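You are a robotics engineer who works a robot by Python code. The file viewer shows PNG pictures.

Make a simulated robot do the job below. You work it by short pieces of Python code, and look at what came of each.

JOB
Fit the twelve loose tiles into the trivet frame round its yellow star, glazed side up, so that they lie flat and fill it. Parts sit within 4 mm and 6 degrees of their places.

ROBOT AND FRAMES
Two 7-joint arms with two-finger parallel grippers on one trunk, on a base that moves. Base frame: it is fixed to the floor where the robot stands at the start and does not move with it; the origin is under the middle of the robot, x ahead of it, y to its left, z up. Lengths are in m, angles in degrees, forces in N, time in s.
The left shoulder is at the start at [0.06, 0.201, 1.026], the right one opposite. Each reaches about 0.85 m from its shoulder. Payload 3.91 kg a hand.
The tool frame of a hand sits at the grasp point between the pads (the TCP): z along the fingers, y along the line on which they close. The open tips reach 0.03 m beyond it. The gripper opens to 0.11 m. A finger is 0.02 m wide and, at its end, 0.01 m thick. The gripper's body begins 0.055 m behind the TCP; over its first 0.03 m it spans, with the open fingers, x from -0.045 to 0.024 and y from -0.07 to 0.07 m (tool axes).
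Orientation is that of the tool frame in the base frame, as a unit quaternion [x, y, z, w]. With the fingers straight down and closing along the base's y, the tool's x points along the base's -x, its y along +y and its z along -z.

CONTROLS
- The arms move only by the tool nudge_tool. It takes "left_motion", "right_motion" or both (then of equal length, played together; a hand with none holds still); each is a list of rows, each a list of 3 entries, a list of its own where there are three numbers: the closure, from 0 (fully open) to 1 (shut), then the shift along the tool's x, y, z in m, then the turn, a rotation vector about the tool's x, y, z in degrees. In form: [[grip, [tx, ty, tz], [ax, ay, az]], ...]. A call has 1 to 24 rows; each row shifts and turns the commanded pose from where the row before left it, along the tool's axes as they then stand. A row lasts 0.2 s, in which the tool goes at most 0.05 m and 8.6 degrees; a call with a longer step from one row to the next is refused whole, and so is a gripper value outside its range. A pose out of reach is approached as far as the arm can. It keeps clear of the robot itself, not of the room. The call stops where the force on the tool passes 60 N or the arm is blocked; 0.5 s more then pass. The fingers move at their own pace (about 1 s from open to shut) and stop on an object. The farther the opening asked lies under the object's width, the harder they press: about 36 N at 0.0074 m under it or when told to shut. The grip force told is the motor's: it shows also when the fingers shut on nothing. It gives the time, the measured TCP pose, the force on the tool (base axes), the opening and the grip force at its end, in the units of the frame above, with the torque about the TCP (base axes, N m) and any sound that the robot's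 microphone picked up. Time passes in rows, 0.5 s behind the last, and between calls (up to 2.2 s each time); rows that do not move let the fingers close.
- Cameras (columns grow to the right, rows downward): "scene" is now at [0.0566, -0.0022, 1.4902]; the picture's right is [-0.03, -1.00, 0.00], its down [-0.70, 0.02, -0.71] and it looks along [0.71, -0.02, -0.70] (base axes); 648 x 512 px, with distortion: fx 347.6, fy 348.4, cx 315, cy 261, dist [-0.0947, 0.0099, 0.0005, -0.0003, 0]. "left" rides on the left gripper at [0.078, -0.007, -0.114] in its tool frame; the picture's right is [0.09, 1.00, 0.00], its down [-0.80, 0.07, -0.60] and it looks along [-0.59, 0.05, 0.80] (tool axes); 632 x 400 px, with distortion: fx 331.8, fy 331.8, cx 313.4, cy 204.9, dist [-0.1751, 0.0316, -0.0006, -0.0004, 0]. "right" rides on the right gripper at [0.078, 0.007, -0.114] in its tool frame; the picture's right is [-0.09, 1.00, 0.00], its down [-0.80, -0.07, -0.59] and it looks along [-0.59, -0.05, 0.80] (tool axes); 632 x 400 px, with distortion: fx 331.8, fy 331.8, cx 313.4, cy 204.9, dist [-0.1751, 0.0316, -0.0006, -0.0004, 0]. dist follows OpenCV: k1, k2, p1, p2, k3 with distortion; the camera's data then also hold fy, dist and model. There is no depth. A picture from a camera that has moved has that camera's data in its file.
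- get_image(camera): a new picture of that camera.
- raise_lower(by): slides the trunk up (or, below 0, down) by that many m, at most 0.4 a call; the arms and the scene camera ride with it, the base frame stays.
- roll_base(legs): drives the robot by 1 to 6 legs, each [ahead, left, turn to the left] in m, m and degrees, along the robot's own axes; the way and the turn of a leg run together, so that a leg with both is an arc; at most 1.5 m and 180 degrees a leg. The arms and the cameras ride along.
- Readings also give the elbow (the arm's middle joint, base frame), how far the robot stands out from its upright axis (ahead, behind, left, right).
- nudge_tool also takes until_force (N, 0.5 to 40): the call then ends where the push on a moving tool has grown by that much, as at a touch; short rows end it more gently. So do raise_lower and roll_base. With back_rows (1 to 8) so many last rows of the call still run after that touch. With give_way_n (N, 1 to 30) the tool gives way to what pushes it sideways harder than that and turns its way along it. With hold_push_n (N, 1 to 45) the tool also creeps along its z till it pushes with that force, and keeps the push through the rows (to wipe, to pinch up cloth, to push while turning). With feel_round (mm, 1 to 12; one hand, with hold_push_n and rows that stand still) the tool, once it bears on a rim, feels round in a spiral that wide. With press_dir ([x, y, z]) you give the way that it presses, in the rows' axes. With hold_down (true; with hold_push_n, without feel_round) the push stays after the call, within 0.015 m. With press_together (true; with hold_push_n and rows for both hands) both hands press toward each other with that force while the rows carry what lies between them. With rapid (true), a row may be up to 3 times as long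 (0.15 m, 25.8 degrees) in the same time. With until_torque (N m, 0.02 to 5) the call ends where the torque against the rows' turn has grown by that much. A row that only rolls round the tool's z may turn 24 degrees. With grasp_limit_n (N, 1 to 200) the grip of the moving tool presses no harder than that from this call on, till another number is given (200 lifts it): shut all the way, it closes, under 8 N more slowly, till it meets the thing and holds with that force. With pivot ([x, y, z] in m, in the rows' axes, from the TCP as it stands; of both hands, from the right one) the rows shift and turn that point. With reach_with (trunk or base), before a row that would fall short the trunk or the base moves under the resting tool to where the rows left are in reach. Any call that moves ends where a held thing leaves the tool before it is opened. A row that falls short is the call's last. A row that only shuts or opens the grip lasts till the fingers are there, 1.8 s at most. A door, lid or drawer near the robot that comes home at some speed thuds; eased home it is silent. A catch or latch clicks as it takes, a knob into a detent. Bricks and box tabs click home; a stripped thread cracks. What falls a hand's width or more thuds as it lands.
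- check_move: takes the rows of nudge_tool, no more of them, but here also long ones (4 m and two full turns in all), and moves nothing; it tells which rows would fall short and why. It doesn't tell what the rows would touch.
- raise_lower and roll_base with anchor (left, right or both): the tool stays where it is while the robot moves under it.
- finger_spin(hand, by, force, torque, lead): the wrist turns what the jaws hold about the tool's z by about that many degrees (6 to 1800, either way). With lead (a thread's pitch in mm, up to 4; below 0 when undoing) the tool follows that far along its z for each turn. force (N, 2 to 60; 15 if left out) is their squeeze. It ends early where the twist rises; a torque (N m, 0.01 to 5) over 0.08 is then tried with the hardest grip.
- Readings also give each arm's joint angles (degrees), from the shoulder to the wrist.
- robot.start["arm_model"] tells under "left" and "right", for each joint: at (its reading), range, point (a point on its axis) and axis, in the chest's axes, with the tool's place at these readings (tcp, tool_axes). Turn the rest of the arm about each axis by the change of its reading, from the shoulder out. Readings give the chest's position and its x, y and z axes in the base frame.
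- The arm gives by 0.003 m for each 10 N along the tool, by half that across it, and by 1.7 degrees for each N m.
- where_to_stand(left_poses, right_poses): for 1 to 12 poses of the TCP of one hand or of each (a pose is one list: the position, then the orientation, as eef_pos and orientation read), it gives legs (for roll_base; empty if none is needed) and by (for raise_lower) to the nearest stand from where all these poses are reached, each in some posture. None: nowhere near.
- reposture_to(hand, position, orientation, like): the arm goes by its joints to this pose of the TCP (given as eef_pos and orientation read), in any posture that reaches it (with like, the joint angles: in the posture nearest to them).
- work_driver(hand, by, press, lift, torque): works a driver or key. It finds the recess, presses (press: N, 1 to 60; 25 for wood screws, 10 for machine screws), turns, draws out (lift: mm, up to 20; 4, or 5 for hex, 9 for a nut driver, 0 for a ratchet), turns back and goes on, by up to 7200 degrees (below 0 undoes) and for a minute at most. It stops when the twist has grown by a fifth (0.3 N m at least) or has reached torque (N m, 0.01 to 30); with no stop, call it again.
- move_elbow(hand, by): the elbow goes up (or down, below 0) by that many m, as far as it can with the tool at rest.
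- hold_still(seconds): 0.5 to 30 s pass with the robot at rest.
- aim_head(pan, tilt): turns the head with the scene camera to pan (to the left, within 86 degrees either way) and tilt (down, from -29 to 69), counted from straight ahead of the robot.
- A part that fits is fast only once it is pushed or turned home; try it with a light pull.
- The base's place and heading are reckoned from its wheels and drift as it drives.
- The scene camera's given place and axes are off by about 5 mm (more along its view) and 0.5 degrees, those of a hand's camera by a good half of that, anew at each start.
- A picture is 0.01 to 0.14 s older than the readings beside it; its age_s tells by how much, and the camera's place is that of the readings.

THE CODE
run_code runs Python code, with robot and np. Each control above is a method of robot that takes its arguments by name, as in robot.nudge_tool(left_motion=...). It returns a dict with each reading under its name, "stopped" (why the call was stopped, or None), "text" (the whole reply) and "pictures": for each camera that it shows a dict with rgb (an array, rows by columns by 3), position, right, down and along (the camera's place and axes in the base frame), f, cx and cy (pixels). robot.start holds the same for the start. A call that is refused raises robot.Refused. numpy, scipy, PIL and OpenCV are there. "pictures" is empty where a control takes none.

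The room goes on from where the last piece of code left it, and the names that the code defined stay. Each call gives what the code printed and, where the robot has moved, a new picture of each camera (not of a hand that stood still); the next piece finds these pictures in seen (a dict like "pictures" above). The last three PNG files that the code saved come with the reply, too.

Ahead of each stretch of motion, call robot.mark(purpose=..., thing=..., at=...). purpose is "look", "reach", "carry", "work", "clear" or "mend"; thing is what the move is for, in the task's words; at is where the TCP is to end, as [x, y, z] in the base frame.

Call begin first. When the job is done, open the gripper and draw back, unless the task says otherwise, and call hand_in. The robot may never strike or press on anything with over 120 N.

Request:
begin()

```text
The code runs in /workdir/runs/start0.
time: 0.0
left_eef_pos: [0.4346, 0.2269, 1.1371]
left_orientation: [0.0, 1.0, -0.001, -0.001]
left_wrist_force: [0.0, 0.3, -0.2]
left_ft_torque: [-0.01, 0.03, 0.02]
left_opening: 0.1101
left_grasp_force: 0.0
left_joint angles: [-12.2, 12.1, 0.8, 82.4, -19.7, 90.1, 13.8]
left_elbow: [0.1302, 0.2996, 1.342]
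right_eef_pos: [0.4134, -0.168, 1.0495]
right_orientation: [0.0, 1.0, 0.001, -0.001]
right_wrist_force: [-0.1, 0.6, 0.1]
right_ft_torque: [-0.01, -0.02, 0.03]
right_opening: 0.1098
right_grasp_force: 0.0
right_joint angles: [-13.1, 14.0, 5.1, 99.5, -21.1, 74.1, 25.4]
right_elbow: [0.1441, -0.2963, 1.3417]
trunk travel left (down, up): [-0.47, 0.12]
robot x, y, heading: [-0.0016, -0.003, 0.1]
stands out: [0.48, 0.287, 0.369, 0.367]
chest position: [0.0019, 0.0008, 1.0259]
chest axes: [[1.0, 0.0, -0.0015], [0.0, 1.0, -0.0001], [0.0015, 0.0001, 1.0]]
head pan, tilt: [-1.6, 44.3]
at 0 s; pictures: scene, right, left
```

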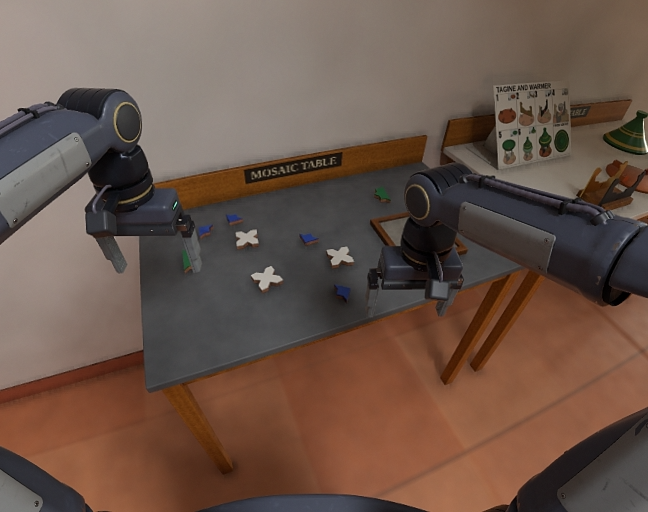

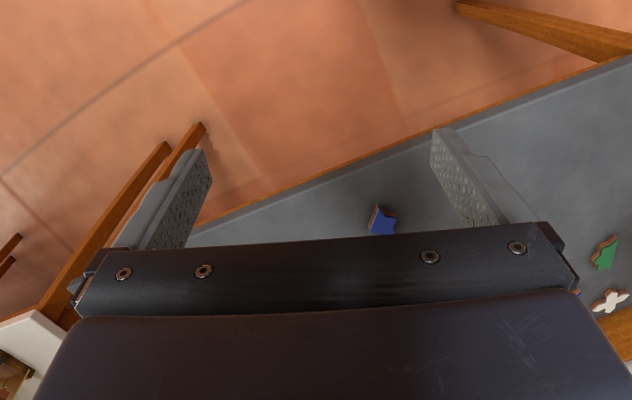

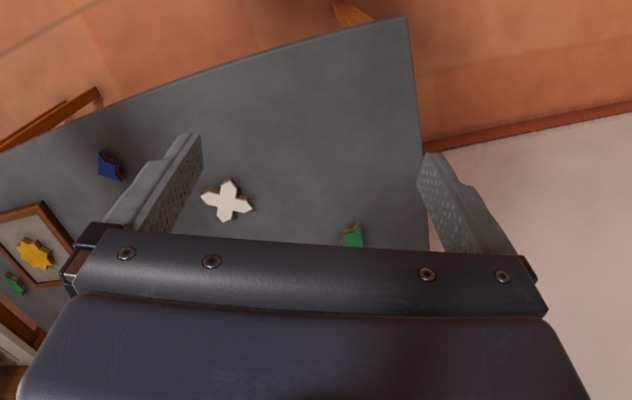

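```python
import cv2, json
from PIL import Image
s=robot.start
print(s.keys())
for k,v in s.items():
    if k not in('pictures','text'): print(k, v)
for c,p in s['pictures'].items():
    print(c,{k:(v if k!='rgb' else v.shape) for k,v in p.items()})
im=s['pictures']['scene']['rgb']
Image.fromarray(im[130:400,120:540]).resize((1680,1080),Image.LANCZOS).save('a.png')
```

```text
dict_keys(['stopped', 'text', 'time', 'left_eef_pos', 'left_orientation', 'left_wrist_force', 'left_ft_torque', 'left_opening', 'left_grasp_force', 'left_joint angles', 'left_elbow', 'right_eef_pos', 'right_orientation', 'right_wrist_force', 'right_ft_torque', 'right_opening', 'right_grasp_force', 'right_joint angles', 'right_elbow', 'trunk travel left (down, up)', 'robot x, y, heading', 'stands out', 'chest position', 'chest axes', 'head pan, tilt', 'pictures', 'arm_model'])
stopped None
time 0.0
left_eef_pos [0.4346, 0.2269, 1.1371]
left_orientation [0.0, 1.0, -0.001, -0.001]
left_wrist_force [0.0, 0.3, -0.2]
left_ft_torque [-0.01, 0.03, 0.02]
left_opening 0.1101
left_grasp_force 0.0
left_joint angles [-12.2, 12.1, 0.8, 82.4, -19.7, 90.1, 13.8]
left_elbow [0.1302, 0.2996, 1.342]
right_eef_pos [0.4134, -0.168, 1.0495]
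right_orientation [0.0, 1.0, 0.001, -0.001]
right_wrist_force [-0.1, 0.6, 0.1]
right_ft_torque [-0.01, -0.02, 0.03]
right_opening 0.1098
right_grasp_force 0.0
right_joint angles [-13.1, 14.0, 5.1, 99.5, -21.1, 74.1, 25.4]
right_elbow [0.1441, -0.2963, 1.3417]
trunk travel left (down, up) [-0.47, 0.12]
robot x, y, heading [-0.0016, -0.003, 0.1]
stands out [0.48, 0.287, 0.369, 0.367]
chest position [0.0019, 0.0008, 1.0259]
chest axes [[1.0, 0.0, -0.0015], [0.0, 1.0, -0.0001], [0.0015, 0.0001, 1.0]]
head pan, tilt [-1.6, 44.3]
arm_model {'left': {'at': [-12.24, 12.13, 0.75, 82.44, -19.69, 90.08, 13.76], 'range': [[-129.0, 129.0], [-84.0, 118.0], [-147.0, 147.0], [2.0, 152.0], [-164.0, 164.0], [-115.0, 115.0], [-172.0, 172.0]], 'point': [[0.0587, 0.1461, -0.1509], [0.0584, 0.2013, 0.0003], [0.0791, 0.231, 0.095], [0.1274, 0.3004, 0.316], [0.2243, 0.2767, 0.3164], [0.4304, 0.2263, 0.3171], [0.4306, 0.2263, 0.2471]], 'axis': [[-0.0014, 0.3428, 0.9394], [0.2125, 0.9181, -0.3347], [-0.204, -0.2933, -0.934], [0.225, 0.9145, -0.3363], [-0.9713, 0.2378, -0.0034], [0.2378, 0.9713, 0.0006], [-0.0021, -0.0001, 1.0]], 'slides': [False, False, False, False, False, False, False], 'tcp': [0.4309, 0.2263, 0.1121], 'tool_axes': [[-1.0, 0.0, -0.0021], [0.0, 1.0, 0.0001], [0.0021, 0.0001, -1.0]]}, 'right': {'at': [-13.13, 14.02, 5.12, 99.51, -21.1, 74.09, 25.35], 'range': [[-129.0, 129.0], [-84.0, 118.0], [-147.0, 147.0], [2.0, 152.0], [-164.0, 164.0], [-115.0, 115.0], [-172.0, 172.0]], 'point': [[0.0587, -0.1463, -0.1509], [0.0584, -0.2015, 0.0003], [0.0822, -0.23, 0.0947], [0.1377, -0.2965, 0.3148], [0.2245, -0.2554, 0.2877], [0.409, -0.168, 0.2299], [0.4091, -0.168, 0.1599]], 'axis': [[0.0014, 0.343, -0.9394], [-0.2277, 0.9148, 0.3337], [0.2345, -0.2811, 0.9306], [-0.3111, 0.8852, 0.3458],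 [0.8696, 0.412, -0.2722], [-0.4283, 0.9036, -0.0006], [0.002, 0.0003, -1.0]], 'slides': [False, False, False, False, False, False, False], 'tcp': [0.4094, -0.1679, 0.0249], 'tool_axes': [[-1.0, -0.0001, -0.002], [-0.0001, 1.0, 0.0003], [0.002, 0.0003, -1.0]]}}
scene {'position': array([ 0.0566, -0.0022,  1.4902]), 'right': array([-2.750e-02, -9.996e-01,  1.000e-04]), 'down': array([-0.6993,  0.0192, -0.7146]), 'along': array([ 0.7143, -0.0198, -0.6996]), 'f': 347.6, 'cx': 315.0, 'cy': 261.0, 'fy': 348.4, 'dist': array([-0.0947,  0.0099,  0.0005, -0.0003,  0.    ]), 'model': 'radial', 'age_s': 0.016, 'rgb': (512, 648, 3)}
right {'position': array([ 0.3348, -0.1606,  1.1645]), 'right': array([ 8.740e-02,  9.961e-01, -3.000e-04]), 'down': array([ 0.802 , -0.0702,  0.5931]), 'along': array([ 0.5908, -0.0521, -0.8051]), 'f': 331.8, 'cx': 313.4, 'cy': 204.9, 'fy': 331.8, 'dist': array([-0.1751,  0.0316, -0.0006, -0.0004,  0.    ]), 'model': 'radial', 'age_s': 0.02, 'rgb': (400, 632, 3)}
left {'position': array([0.3577, 0.22  , 1.2501]), 'right': array([-8.89e-02,  9.96e-01, -5.00e-04]), 'down': array([0.8009, 0.0718, 0.5944]), 'along': array([ 0.5921,  0.0525, -0.8042]), 'f': 331.8, 'cx': 313.4, 'cy': 204.9, 'fy': 331.8, 'dist': array([-0.1751,  0.0316, -0.0006, -0.0004,  0.    ]), 'model': 'radial', 'age_s': 0.043, 'rgb': (400, 632, 3)}
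at 0 s; pictures: a.png
```

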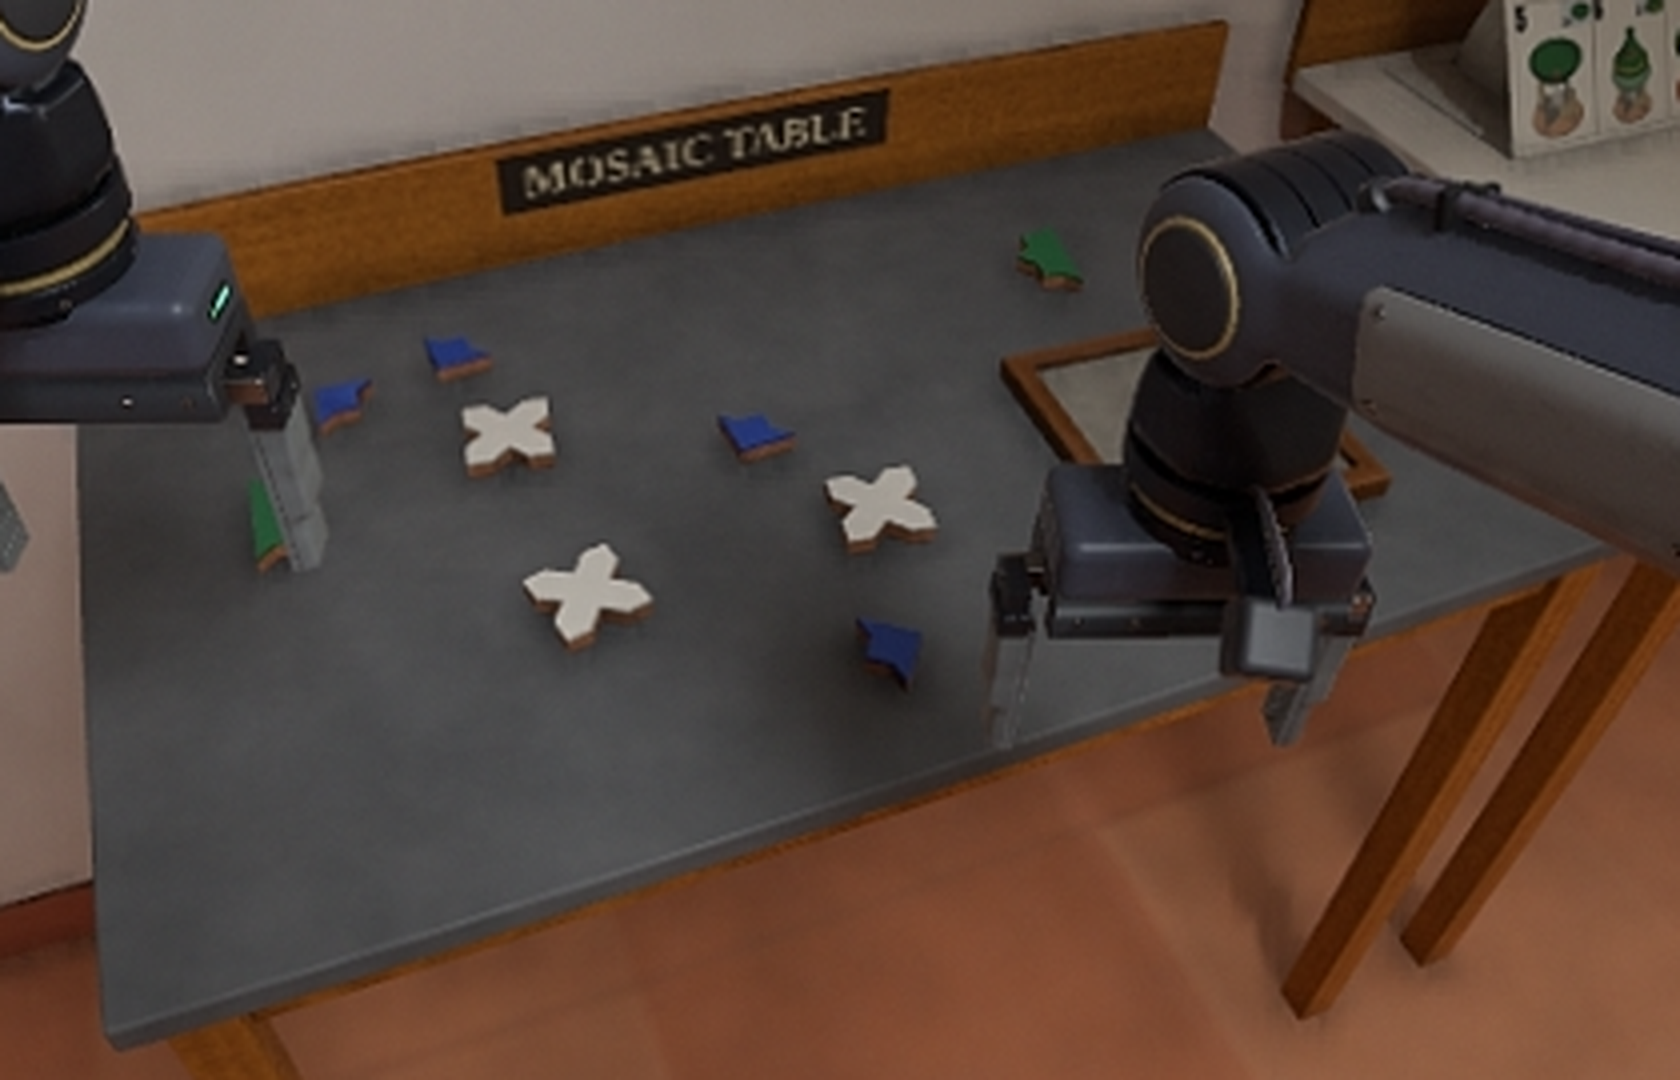

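```python
P0=s['pictures']
def KD(p):
    return np.array([[p['f'],0,p['cx']],[0,p.get('fy',p['f']),p['cy']],[0,0,1.]]), np.array(p['dist'],float)
def Rc(p): return np.array([p['right'],p['down'],p['along']],float)  # base->cam
def rays(p,uv):
    K,D=KD(p); uv=np.array(uv,float).reshape(-1,1,2)
    n=cv2.undistortPointsIter(uv,K,D,None,None,(cv2.TERM_CRITERIA_COUNT|cv2.TERM_CRITERIA_EPS,100,1e-9)).reshape(-1,2)
    d=np.c_[n,np.ones(len(n))]@Rc(p)
    return d/np.linalg.norm(d,axis=1,keepdims=True)
def onz(p,uv,z):
    d=rays(p,uv); o=np.array(p['position'])
    return o+d*((z-o[2])/d[:,2])[:,None]
def proj(p,X):
    X=np.array(X,float).reshape(-1,3); K,D=KD(p)
    c=(X-np.array(p['position']))@Rc(p).T
    x=c[:,0]/c[:,2]; y=c[:,1]/c[:,2]; r2=x*x+y*y
    k1,k2,p1,p2,k3=D
    f=1+k1*r2+k2*r2**2+k3*r2**3
    xd=x*f+2*p1*x*y+p2*(r2+2*x*x); yd=y*f+p1*(r2+2*y*y)+2*p2*x*y
    return np.c_[K[0,0]*xd+K[0,2],K[1,1]*yd+K[1,2]]
def tri(obs):
    A=np.zeros((3,3));b=np.zeros(3)
    for p,uv in obs:
        d=rays(p,[uv])[0]; M=np.eye(3)-np.outer(d,d); A+=M; b+=M@np.array(p['position'])
    X=np.linalg.solve(A,b)
    return X,[np.round(proj(p,X)[0]-uv,1) for p,uv in obs]
def zoom(p,box,k,name):
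    x0,y0,x1,y1=box
    Image.fromarray(p['rgb'][y0:y1,x0:x1]).resize(((x1-x0)*k,(y1-y0)*k),Image.BICUBIC).save(name)
zoom(P0['left'],(0,130,280,340),5,'a.png')
zoom(P0['right'],(340,170,632,340),5,'b.png')
print(tri([(P0['scene'],(266.7,277.8)),(P0['left'],(226.5,200.5))]))
print(tri([(P0['scene'],(342.8,291.5)),(P0['left'],(108.5,166.5)),(P0['right'],(381,221))]))
```

```text
(array([0.677846  , 0.10749926, 0.82217704]), [array([-0.1,  0.4]), array([-0.2,  0.6])])
(array([ 0.6350244 , -0.09104922,  0.80882168]), [array([0.6, 1. ]), array([0.3, 0.1]), array([0.8, 1.7])])
at 0 s; pictures: a.png, b.png
```

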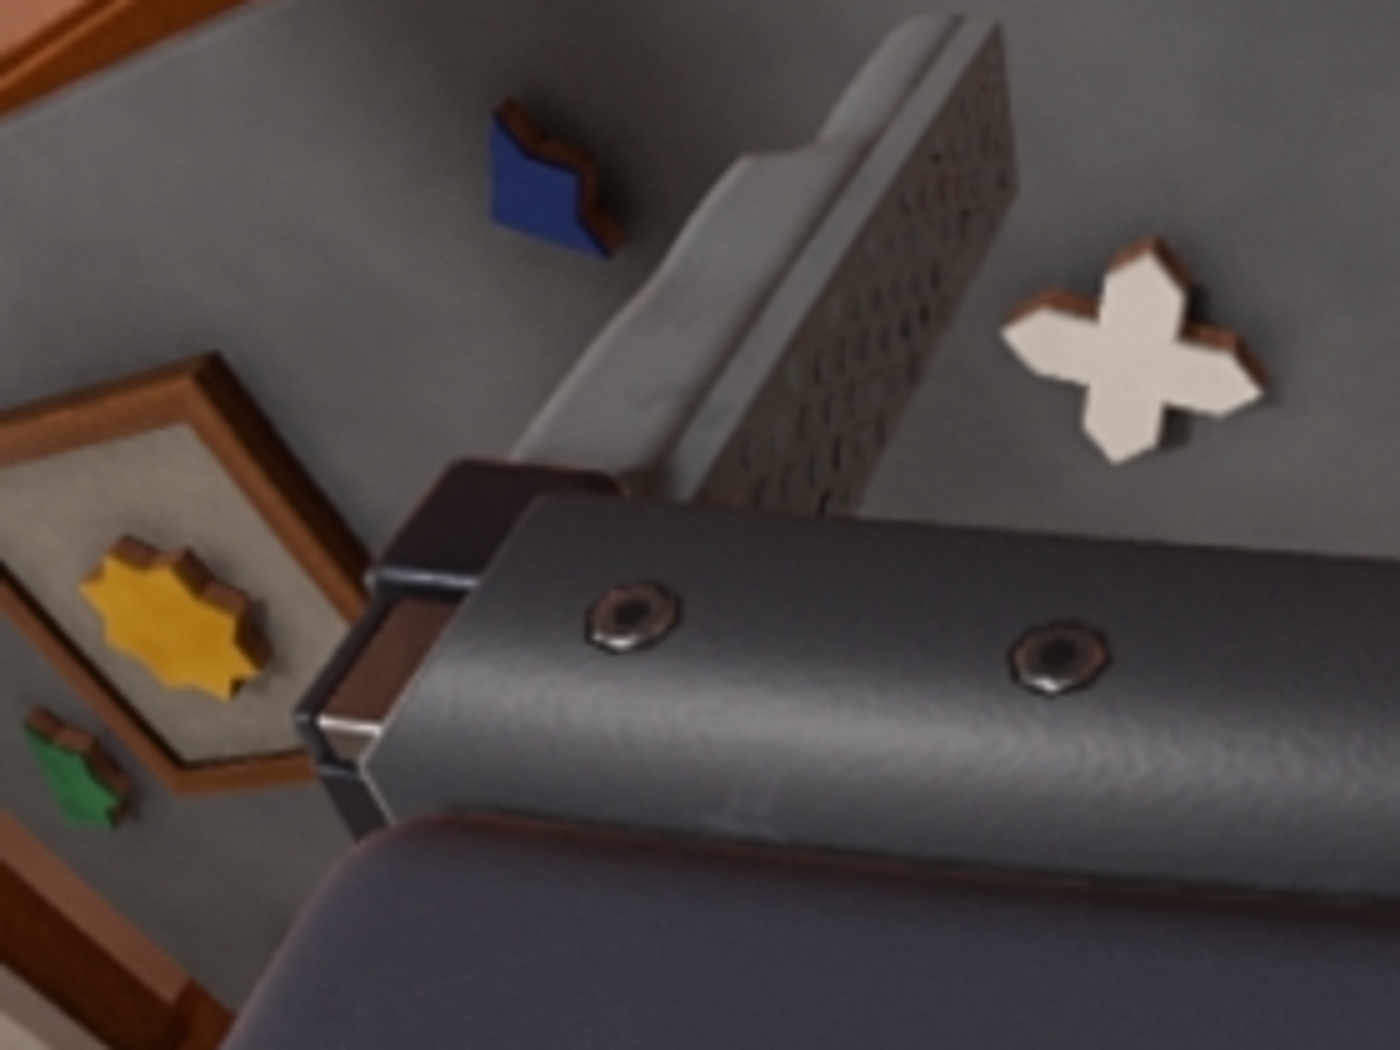

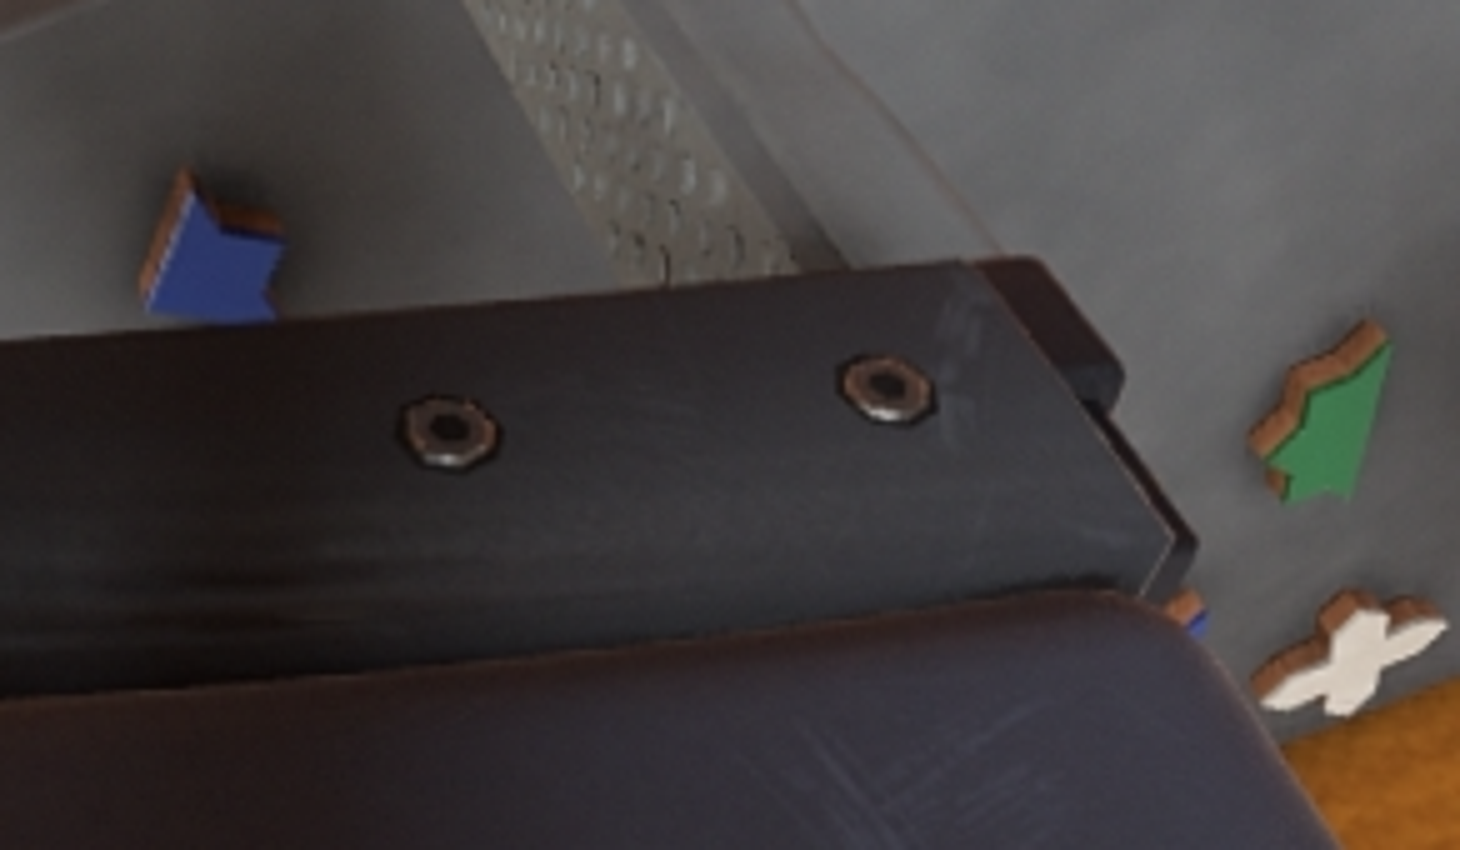

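```python
def topview(p,z,xr,yr,res=0.001,grid=0.1,interp=cv2.INTER_CUBIC):
    # image up = +x, image left = +y
    xs=np.arange(xr[1],xr[0],-res); ys=np.arange(yr[1],yr[0],-res)
    X,Y=np.meshgrid(xs,ys,indexing='ij')
    W=np.c_[X.ravel(),Y.ravel(),np.full(X.size,z)]
    uv=proj(p,W)
    c=(W-np.array(p['position']))@Rc(p).T
    bad=(c[:,2]<=0.01)|((c[:,0]**2+c[:,1]**2)/np.maximum(c[:,2],1e-6)**2>2.6)
    uv[bad]=-10
    uv=uv.reshape(X.shape+(2,)).astype(np.float32)
    out=cv2.remap(p['rgb'],uv[...,0],uv[...,1],interp)
    if grid:
        out=out.copy()
        for gx in np.arange(np.ceil(xr[0]/grid)*grid,xr[1],grid):
            r=int(round((xr[1]-gx)/res)); cv2.line(out,(0,r),(12,r),(255,255,0),1); cv2.putText(out,'%.2f'%gx,(14,r+4),0,0.4,(255,255,0),1)
            for gy in np.arange(np.ceil(yr[0]/grid)*grid,yr[1],grid):
                cc=int(round((yr[1]-gy)/res)); cv2.drawMarker(out,(cc,r),(255,255,0),cv2.MARKER_CROSS,5,1)
        for gy in np.arange(np.ceil(yr[0]/grid)*grid,yr[1],grid):
            cc=int(round((yr[1]-gy)/res)); cv2.putText(out,'%.2f'%gy,(cc-15,12),0,0.4,(255,255,0),1)
    return out
for c,n in (('scene','a'),('left','b'),('right','c')):
    Image.fromarray(topview(P0[c],0.82,(0.3,1.4),(-0.8,0.6))).save(n+'.png')
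```

```text
at 0 s; pictures: a.png, b.png, c.png
```

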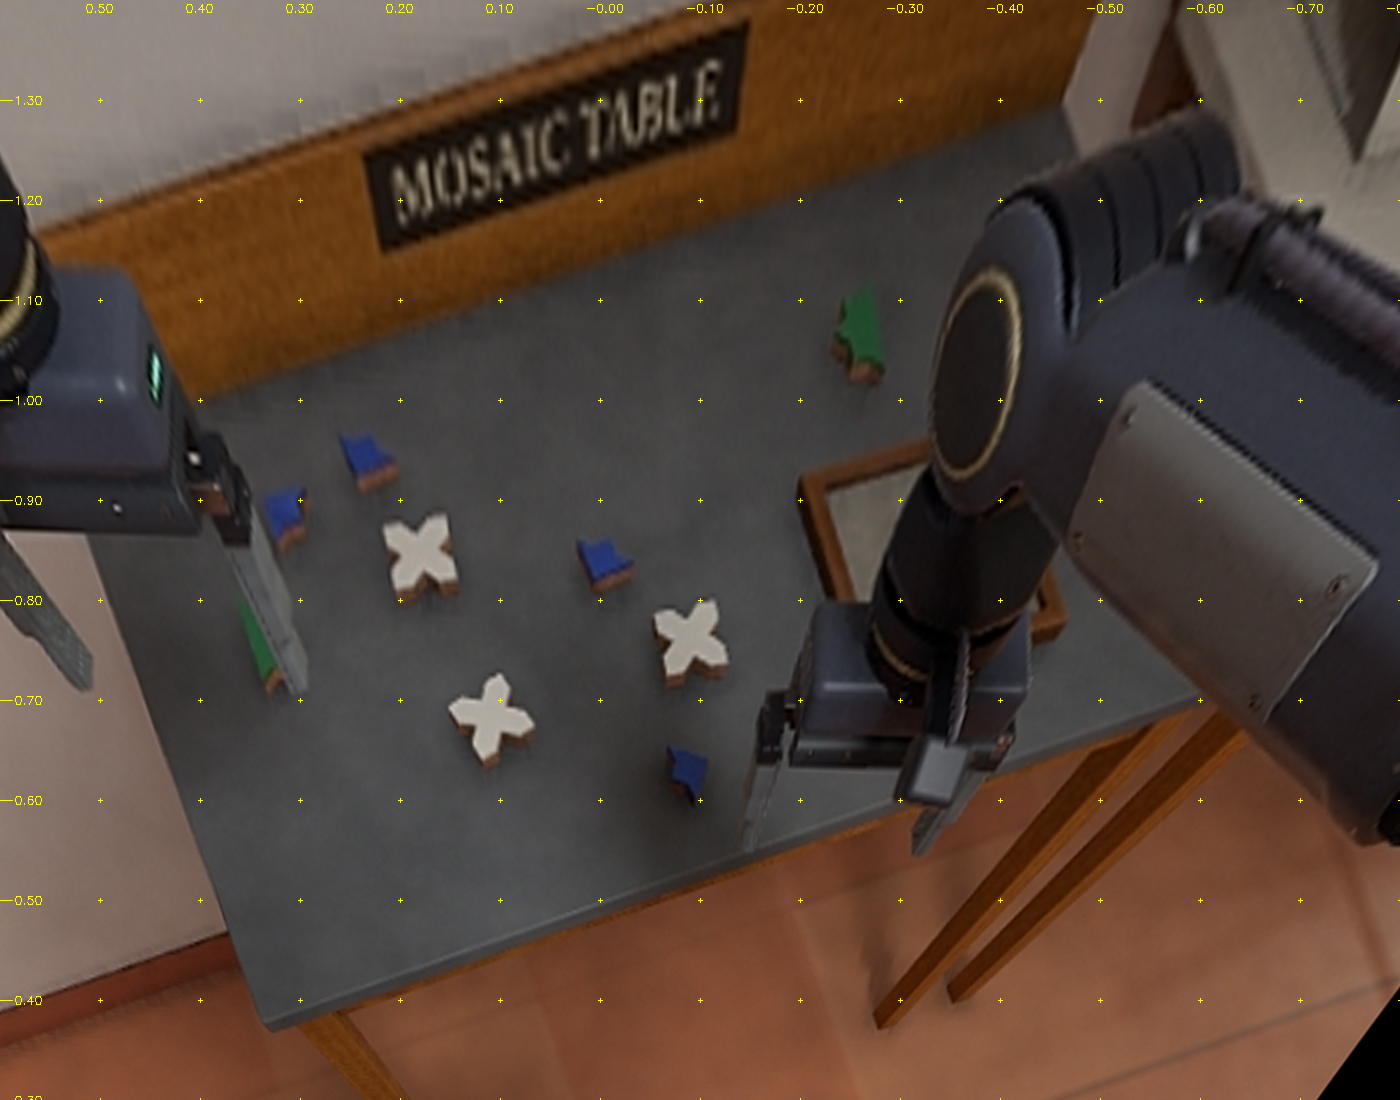

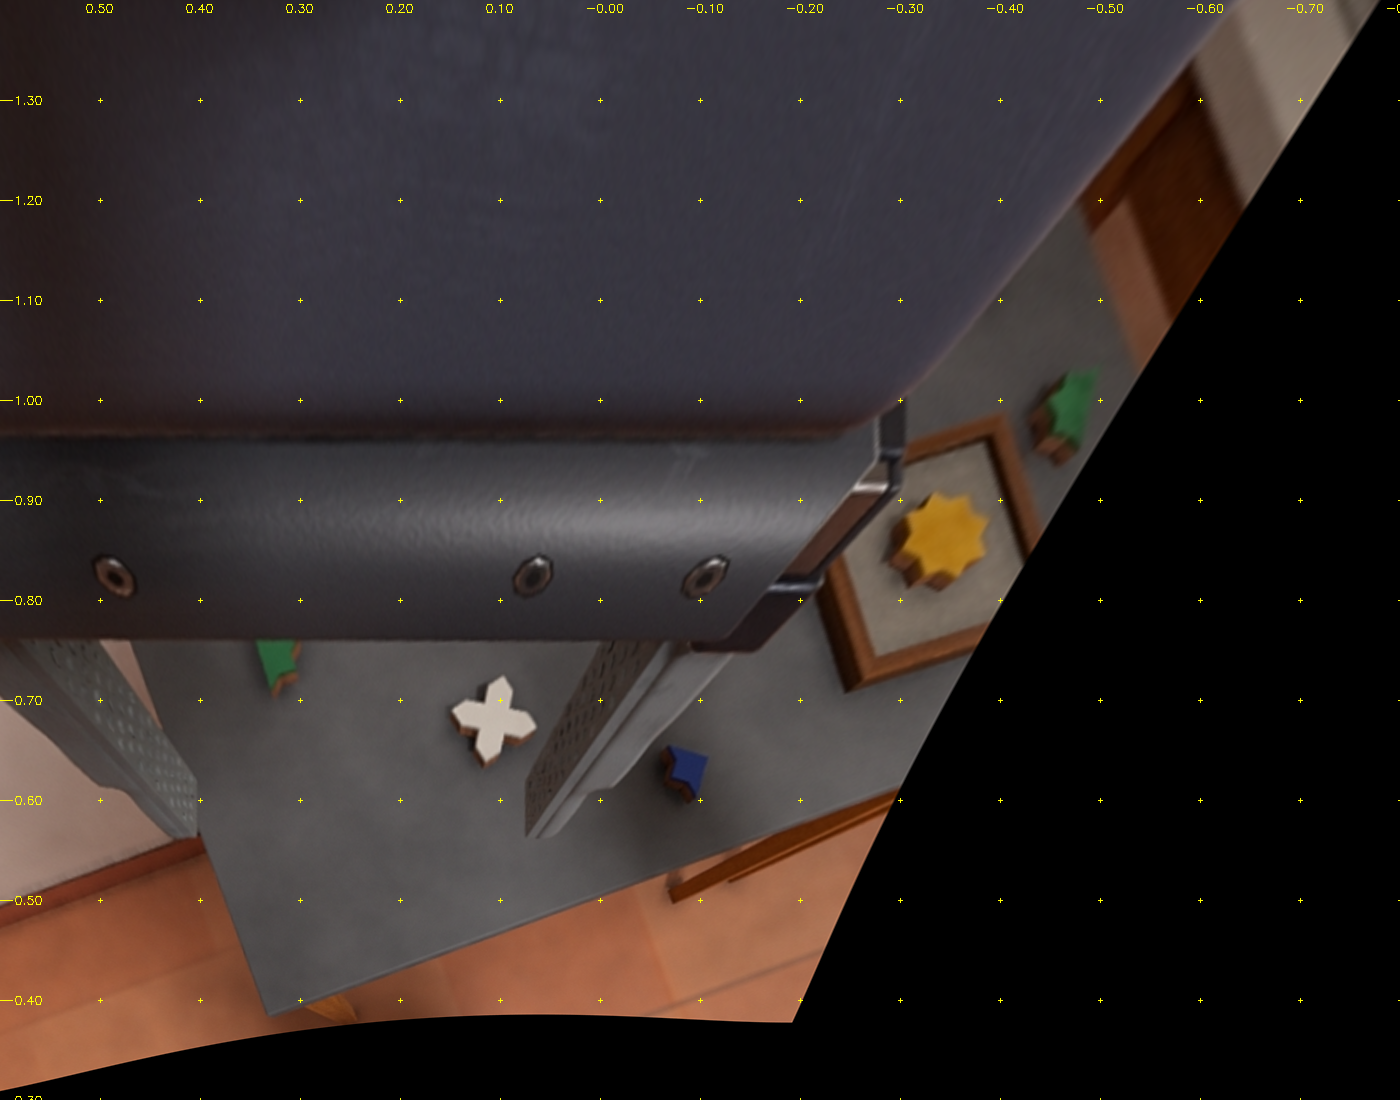

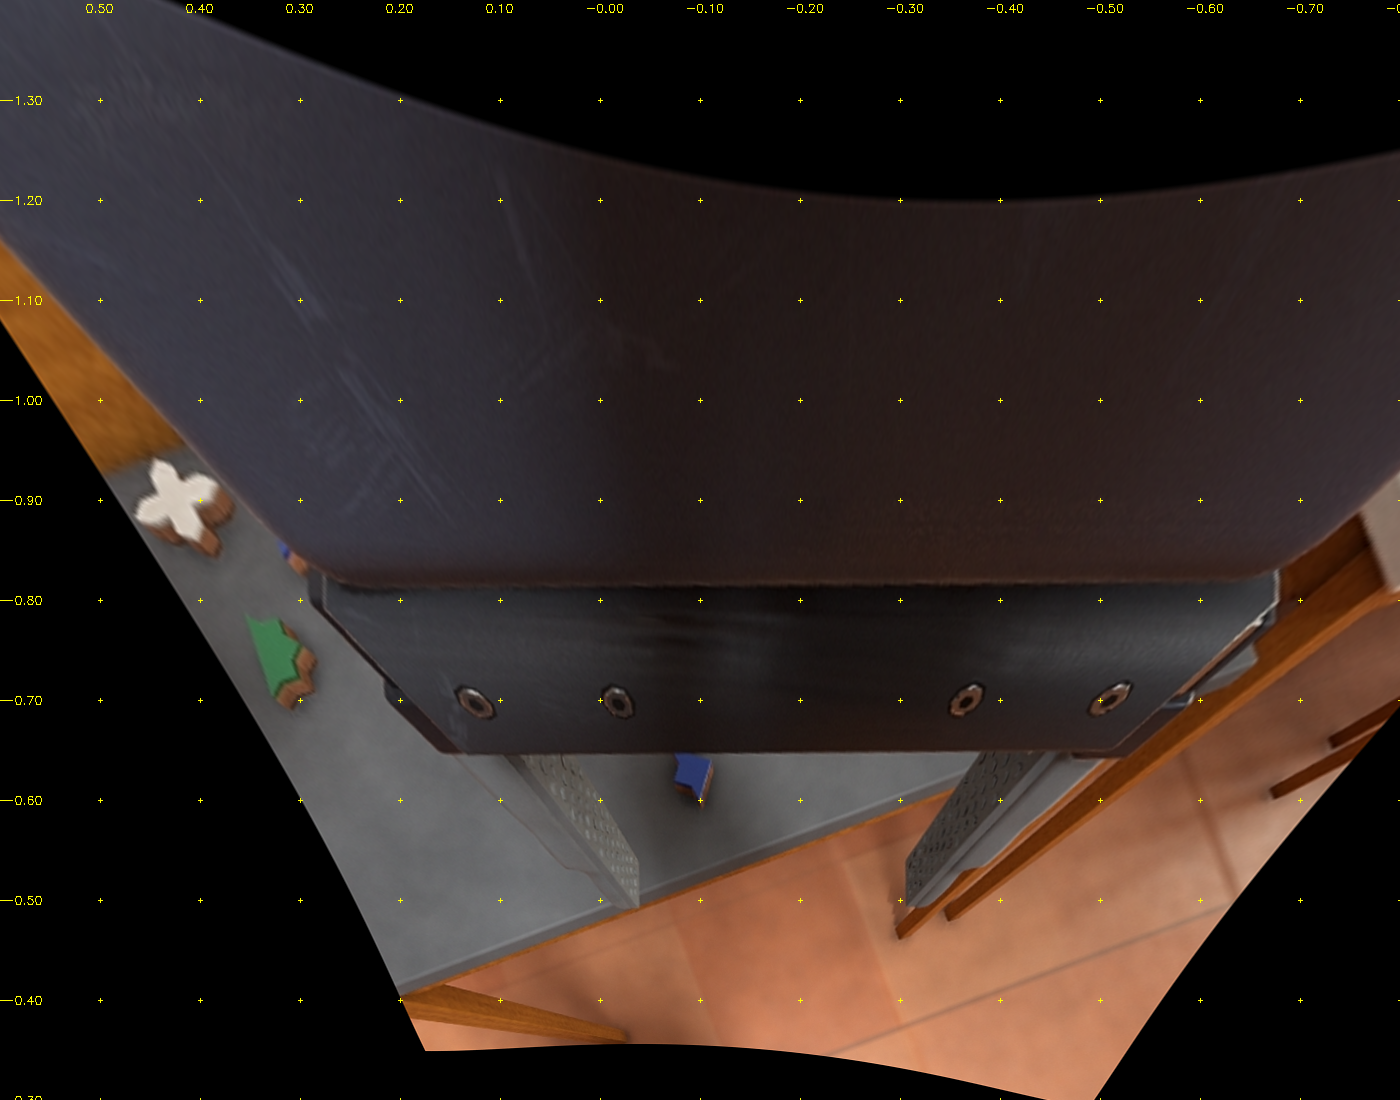

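```python
from scipy.spatial.transform import Rotation as Rot
def Rdown(yaw):  # yaw 0: tool x = -X base, tool y=+Y
    return Rot.from_euler('z',yaw,degrees=True).as_matrix()@np.diag([-1.,1,-1])
def quat(R): return Rot.from_matrix(R).as_quat().tolist()
def pose(x,y,z,yaw): return [x,y,z]+quat(Rdown(yaw))
T0={'C1':(0.68,0.107),'C2':(0.765,-0.09),'C3':(0.85,0.18),'C4':(0.90,0.42),'B1':(0.63,-0.09),'B2':(0.84,-0.003),'B3':(0.945,0.23),'B4':(0.89,0.315),'G1':(0.75,0.325),'G2':(1.07,-0.26),'G3':(1.0,-0.47),'F':(0.86,-0.345)}
for names in (['C4'],['C4','F'],['B3','F'],['B4','F'],['G1','F'],['C3','F'],['C4','B3','B4','G1','C3','F']):
    try:
        r=robot.where_to_stand(left_poses=[pose(*T0[n],0.84,19) for n in names])
        print(names,r['text'])
    except Exception as e: print(names,e)
for names in (['G2'],['G2','G3','F']):
    r=robot.where_to_stand(right_poses=[pose(*T0[n],0.84,19) for n in names])
    print(names,r['text'])
print(r)
```

```text
['C4'] legs: [[0.45, -0.075, 0.0]]
by: 0.1
['C4', 'F'] legs: [[0.525, -0.15, 0.0]]
by: 0.1
['B3', 'F'] legs: [[0.45, -0.225, 0.0]]
by: 0.1
['B4', 'F'] legs: [[0.45, -0.225, 0.0]]
by: 0.1
['G1', 'F'] legs: [[0.45, -0.225, 0.0]]
by: 0.1
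['C3', 'F'] legs: [[0.375, -0.3, 0.0]]
by: 0.1
['C4', 'B3', 'B4', 'G1', 'C3', 'F'] legs: [[0.525, -0.15, 0.0]]
by: 0.1
['G2'] legs: [[0.525, 0.0, 0.0]]
by: 0.1
['G2', 'G3', 'F'] legs: [[0.525, 0.0, 0.0]]
by: 0.1
{'stopped': None, 'text': 'legs: [[0.525, 0.0, 0.0]]\nby: 0.1', 'legs': [[0.525, 0.0, 0.0]], 'by': 0.1, 'pictures': {}}
at 0 s; pictures: scene
```

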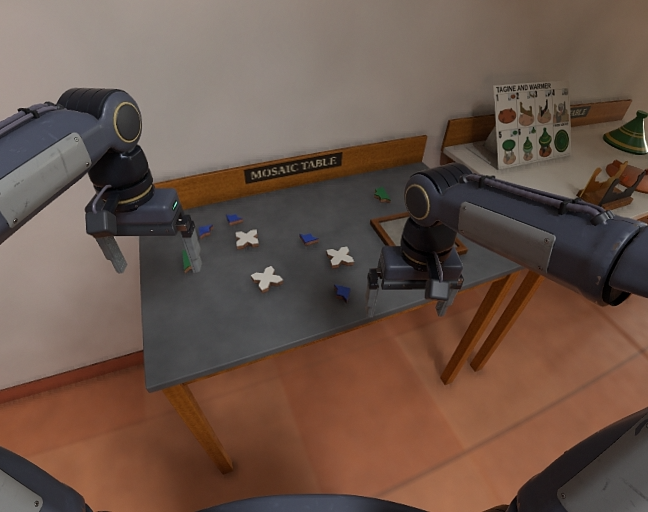

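```python
def getpose(r,h):
    return np.array(r[h+'_eef_pos'],float), Rot.from_quat(r[h+'_orientation']).as_matrix()
def rowto(p0,R0,p1,R1,g):
    return [float(g),(R0.T@(np.array(p1)-p0)).tolist(),Rot.from_matrix(R0.T@R1).as_rotvec(degrees=True).tolist()]
p0,R0=getpose(s,'right')
for z in (0.75,0.62,0.5):
    rows=[];p,R=p0,R0
    for x in [0.35,0.3,0.26,0.22,0.19,0.16,0.13,0.10,0.07,0.04]:
        p1=np.array([x,-0.03,z]);R1=Rdown(0)
        rows.append(rowto(p,R,p1,R1,0));p,R=p1,R1
    r=robot.check_move(right_motion=rows)
    print(z,r['text'])
```

```text
0.75 right hand would fall short: row 3, 4, 5, 6, 7, 8, 9, 10 (row 3: the arm would meet the robot's body; short by 0.017 m and 0.0 degrees; no clear posture reaches the last pose from here; it does with the base -0.1 m ahead and 0.0 to the left and the trunk moved by -0.15; with reach_with the robot looks for a place from which the rows are in reach)
0.62 right hand would fall short: row 4, 5, 6, 7, 8, 9, 10 (row 4: the arm would meet the robot's body; short by 0.004 m and 0.0 degrees; no clear posture reaches the last pose from here; it does with the base -0.1 m ahead and 0.0 to the left and the trunk moved by -0.3; with reach_with the robot looks for a place from which the rows are in reach)
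0.5 right hand would fall short: row 7, 8, 9, 10 (row 7: the arm would meet the robot's body; short by 0.019 m and 0.0 degrees; no clear posture reaches the last pose from here; it does with the base 0.0 m ahead and 0.1 to the left; it does with the tool turned by [0.0, 30.0, 0.0] degrees about the base axes; with reach_with the robot looks for a place from which the rows are in reach)
at 0 s; pictures: scene
```

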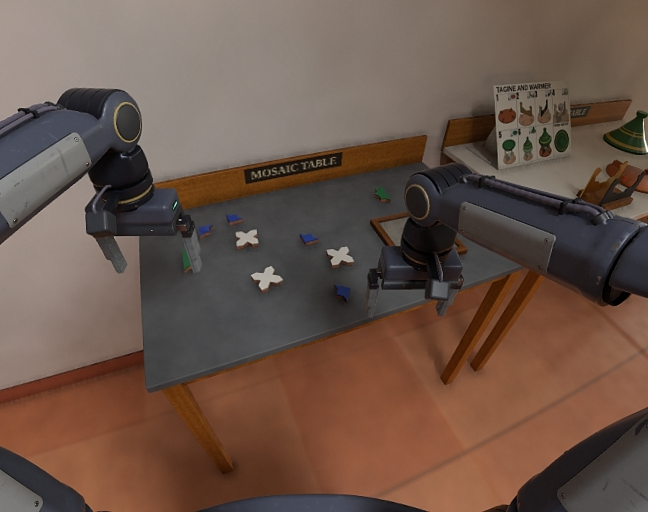

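```python
import re
def probe(z,R1,y=-0.02,x0=0.34):
    rows=[];p,R=p0,R0
    xs=[x0]+list(np.arange(0.30,-0.03,-0.015))
    for x in xs:
        p1=np.array([x,y,z]); rows.append(rowto(p,R,p1,R1,1));p,R=p1,R1
    t=robot.check_move(right_motion=rows)['text']
    m=re.search(r'\(row (\d+): ([^;]*); short by ([\d.]+) m and ([\d.]+)',t)
    if m: return round(xs[int(m.group(1))-1]+float(m.group(3)),3),m.group(2),m.group(4)
    return t
for z in np.arange(0.5,1.06,0.04): print('down',round(z,2),probe(z,Rdown(0)))
# fingers pointing level, back and to the left
zt=np.array([-0.7,0.714,0]);zt/=np.linalg.norm(zt); xt=np.array([0,0,-1.]); Rb=np.c_[xt,np.cross(zt,xt),zt]
for z in np.arange(0.6,1.06,0.03): print('level',round(z,2),probe(z,Rb,y=0))
```

```text
down 0.5 (np.float64(0.15), "the arm would meet the robot's body", '0.0')
down 0.54 (np.float64(0.211), "the arm would meet the robot's body", '0.0')
down 0.58 (np.float64(0.222), "the arm would meet the robot's body", '0.0')
down 0.62 (np.float64(0.223), "the arm would meet the robot's body", '0.0')
down 0.66 (np.float64(0.289), "the arm would meet the robot's body", '0.0')
down 0.7 (np.float64(0.289), "the arm would meet the robot's body", '0.0')
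down 0.74 (np.float64(0.286), "the arm would meet the robot's body", '0.0')
down 0.78 (np.float64(0.209), "the arm would meet the robot's body", '0.0')
down 0.82 (np.float64(0.196), "the arm would meet the robot's body", '0.0')
down 0.86 (np.float64(0.196), "the arm would meet the robot's body", '0.0')
down 0.9 (np.float64(0.112), "the arm would meet the robot's body", '0.0')
down 0.94 (np.float64(0.104), "the arm would meet the robot's body", '0.0')
down 0.98 (np.float64(0.104), "the arm would meet the robot's body", '0.0')
down 1.02 (np.float64(0.104), "the arm would meet the robot's body", '0.0')
down 1.06 (np.float64(0.104), "the arm would meet the robot's body", '0.0')
level 0.6 (np.float64(-0.005), 'joint 2 at its end (1 is at the shoulder)', '0.0')
level 0.63 every row is in reach
level 0.66 every row is in reach
level 0.69 every row is in reach
level 0.72 (np.float64(0.049), "the arm would meet the robot's body", '0.0')
level 0.75 (np.float64(0.157), "the arm would meet the robot's body", '0.0')
level 0.78 (np.float64(0.254), "the arm would meet the robot's body", '0.0')
level 0.81 (np.float64(0.254), "the arm would meet the robot's body", '0.0')
level 0.84 (np.float64(0.254), "the arm would meet the robot's body", '0.0')
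level 0.87 (np.float64(0.254), "the arm would meet the robot's body", '0.0')
level 0.9 (np.float64(0.125), "the arm would meet the robot's body", '0.0')
level 0.93 (np.float64(0.125), "the arm would meet the robot's body", '0.0')
level 0.96 (np.float64(0.113), "the arm would meet the robot's body", '0.0')
level 0.99 (np.float64(0.067), "the arm would meet the robot's body", '0.0')
level 1.02 (np.float64(0.065), 'joint 4 at its end (1 is at the shoulder)', '0.0')
level 1.05 (np.float64(0.063), 'joint 4 at its end (1 is at the shoulder)', '0.0')
at 0 s; pictures: scene
```

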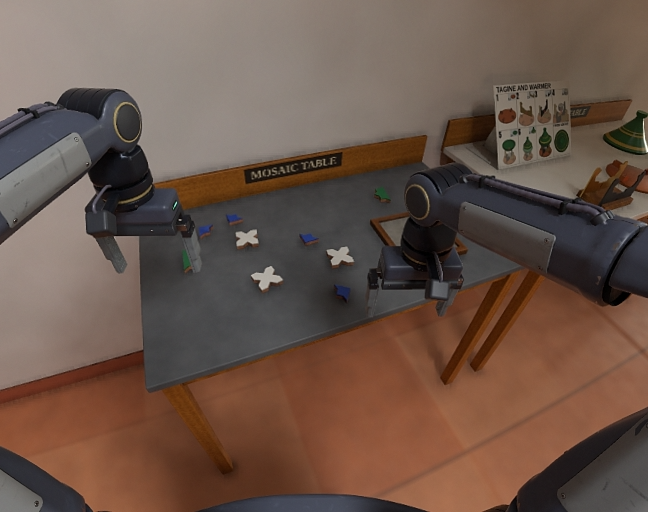

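```python
for y in (0.1,0.0,-0.05,-0.1,-0.15,-0.2,-0.25,-0.3,-0.35,-0.4): print('down',y,probe(0.72,Rdown(0),y=y), probe(0.72,Rdown(90),y=y), probe(0.72,Rdown(-90),y=y))
print(onz(P0['scene'],[(226,470),(446,382),(477,370)],0))
print(onz(P0['scene'],[(147,389),(425,163),(524,266)],0.806))
```

```text
down 0.1 (np.float64(0.289), "the arm would meet the robot's body", '0.0') (np.float64(0.256), "the arm would meet the robot's body", '0.0') (np.float64(0.256), "the arm would meet the robot's body", '0.0')
down 0.0 (np.float64(0.289), "the arm would meet the robot's body", '0.0') (np.float64(0.256), "the arm would meet the robot's body", '0.0') (np.float64(0.256), "the arm would meet the robot's body", '0.0')
down -0.05 (np.float64(0.289), "the arm would meet the robot's body", '0.0') (np.float64(0.256), "the arm would meet the robot's body", '0.0') (np.float64(0.256), "the arm would meet the robot's body", '0.0')
down -0.1 (np.float64(0.289), "the arm would meet the robot's body", '0.0') (np.float64(0.256), "the arm would meet the robot's body", '0.0') (np.float64(0.256), "the arm would meet the robot's body", '0.0')
down -0.15 (np.float64(0.289), "the arm would meet the robot's body", '0.0') (np.float64(0.256), "the arm would meet the robot's body", '0.0') (np.float64(0.256), "the arm would meet the robot's body", '0.0')
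down -0.2 (np.float64(0.289), "the arm would meet the robot's body", '0.0') (np.float64(0.256), "the arm would meet the robot's body", '0.0') (np.float64(0.256), "the arm would meet the robot's body", '0.0')
down -0.25 (np.float64(0.286), "the arm would meet the robot's body", '0.0') (np.float64(0.241), "the arm would meet the robot's body", '0.0') (np.float64(0.241), "the arm would meet the robot's body", '0.0')
down -0.3 (np.float64(0.196), "the arm would meet the robot's body", '0.0') (np.float64(0.129), 'joint 4 at its end (1 is at the shoulder)', '0.0') (np.float64(0.193), "the arm would meet the robot's body", '0.0')
down -0.35 every row is in reach every row is in reach every row is in reach
down -0.4 every row is in reach every row is in reach every row is in reach
[[ 0.42633887  0.33434604  0.        ]
 [ 0.76663627 -0.62625334  0.        ]
 [ 0.81849191 -0.79417759  0.        ]]
[[ 0.38186752  0.34154569  0.806     ]
 [ 1.30891035 -0.48251651  0.806     ]
 [ 0.71849626 -0.6217367   0.806     ]]
at 0 s; pictures: scene
```

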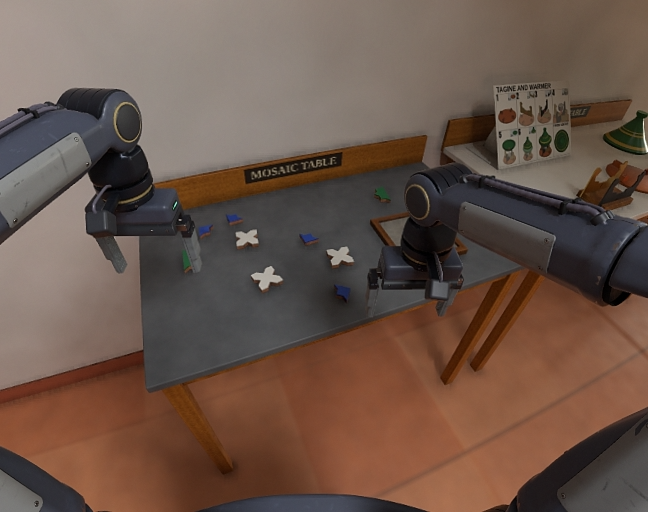

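```python
robot.mark(purpose='reach',thing='loose tiles on the mosaic table',at=[0.735,-0.35,1.16])
r=robot.raise_lower(by=0.11); print(r['stopped'],r['chest position'],r['trunk travel left (down, up)'])
r=robot.roll_base(legs=[[0.325,-0.18,0]]); print(r['text'])
last=r
```

```text
None [0.0017, 0.0003, 1.1364] [-0.58, 0.01]
time: 4.6
left_eef_pos: [0.7605, 0.0443, 1.2463]
left_orientation: [0.006, 1.0, 0.0, -0.001]
left_wrist_force: [0.7, 0.1, -0.3]
left_ft_torque: [0.01, 0.0, -0.02]
left_opening: 0.1101
left_grasp_force: 0.1
left_joint angles: [-12.0, 12.2, 1.0, 82.4, -19.7, 90.1, 13.8]
left_elbow: [0.458, 0.1224, 1.4518]
right_eef_pos: [0.7348, -0.3504, 1.1593]
right_orientation: [0.005, 1.0, 0.0, -0.002]
right_wrist_force: [-1.3, -0.6, 1.1]
right_ft_torque: [-0.01, 0.02, 0.02]
right_opening: 0.1098
right_grasp_force: 0.1
right_joint angles: [-13.4, 14.1, 4.8, 99.5, -21.0, 74.1, 25.3]
right_elbow: [0.4599, -0.475, 1.4504]
trunk travel left (down, up): [-0.58, 0.01]
robot x, y, heading: [0.3253, -0.1769, -0.7]
stands out: [0.481, 0.287, 0.37, 0.366]
chest position: [0.3254, -0.1776, 1.1365]
chest axes: [[1.0, -0.0097, -0.0019], [0.0097, 1.0, 0.0], [0.0019, 0.0, 1.0]]
head pan, tilt: [-1.6, 44.3]
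at 5 s; pictures: scene, right, left
```

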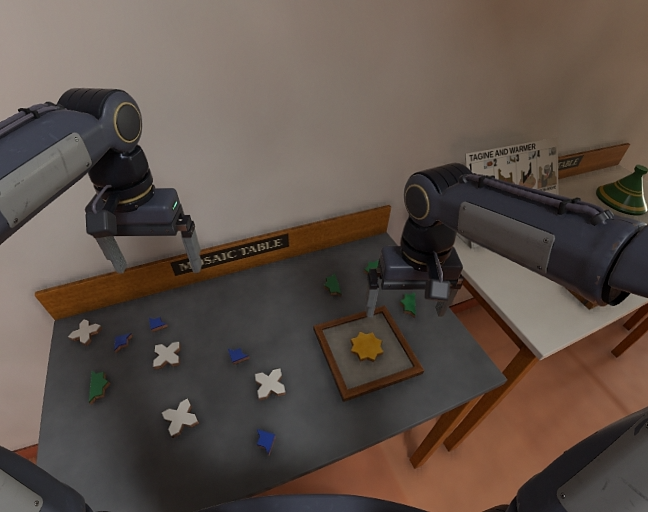

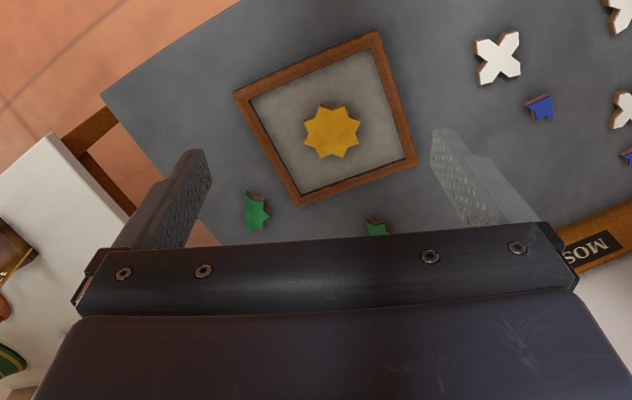

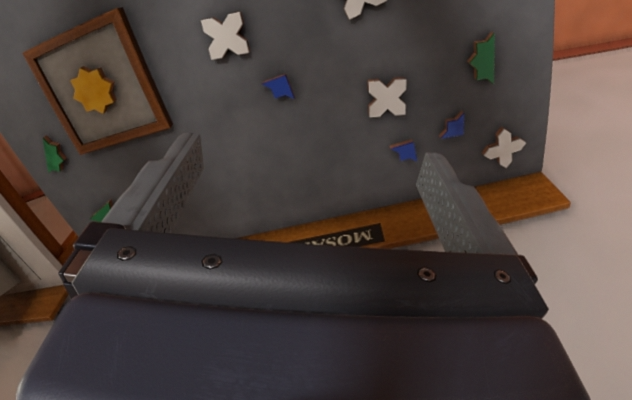

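```python
def snap(c,n=4):
    ims=[]
    for i in range(n):
        r=robot.get_image(camera=c); p=dict(r['pictures'][c]); ims.append(p['rgb'].astype(np.float32))
    p['fl']=np.mean(ims,0); p['rgb']=np.clip(p['fl']+.5,0,255).astype(np.uint8); p['cam']=c
    p['r']={k:v for k,v in r.items() if k not in('pictures',)}
    return p
P1={c:snap(c) for c in('scene','left','right')}
print(P1['right']['r'])
for c in P1: print({k:v for k,v in P1[c].items() if k in('position','right','down','along')})
for c,n in (('scene','a'),('left','b'),('right','c')):
    Image.fromarray(topview(P1[c],0.82,(0.5,1.25),(-0.6,0.55),res=0.0008)).save(n+'.png')
```

```text
{'stopped': None, 'text': 'taken', 'taken': ''}
{'position': array([ 0.3804, -0.1818,  1.6003]), 'right': array([-0.0373, -0.9993,  0.    ]), 'down': array([-0.6993,  0.0261, -0.7143]), 'along': array([ 0.7138, -0.0267, -0.6998])}
{'position': array([0.6829, 0.0373, 1.36  ]), 'right': array([-0.0779,  0.9969,  0.0016]), 'down': array([0.8041, 0.062 , 0.5913]), 'along': array([ 0.5894,  0.0473, -0.8065])}
{'position': array([ 0.6576, -0.3429,  1.2734]), 'right': array([ 0.0981,  0.9951, -0.0024]), 'down': array([ 0.8021, -0.0776,  0.5921]), 'along': array([ 0.589 , -0.06  , -0.8058])}
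at 5 s; pictures: a.png, b.png, c.png
```

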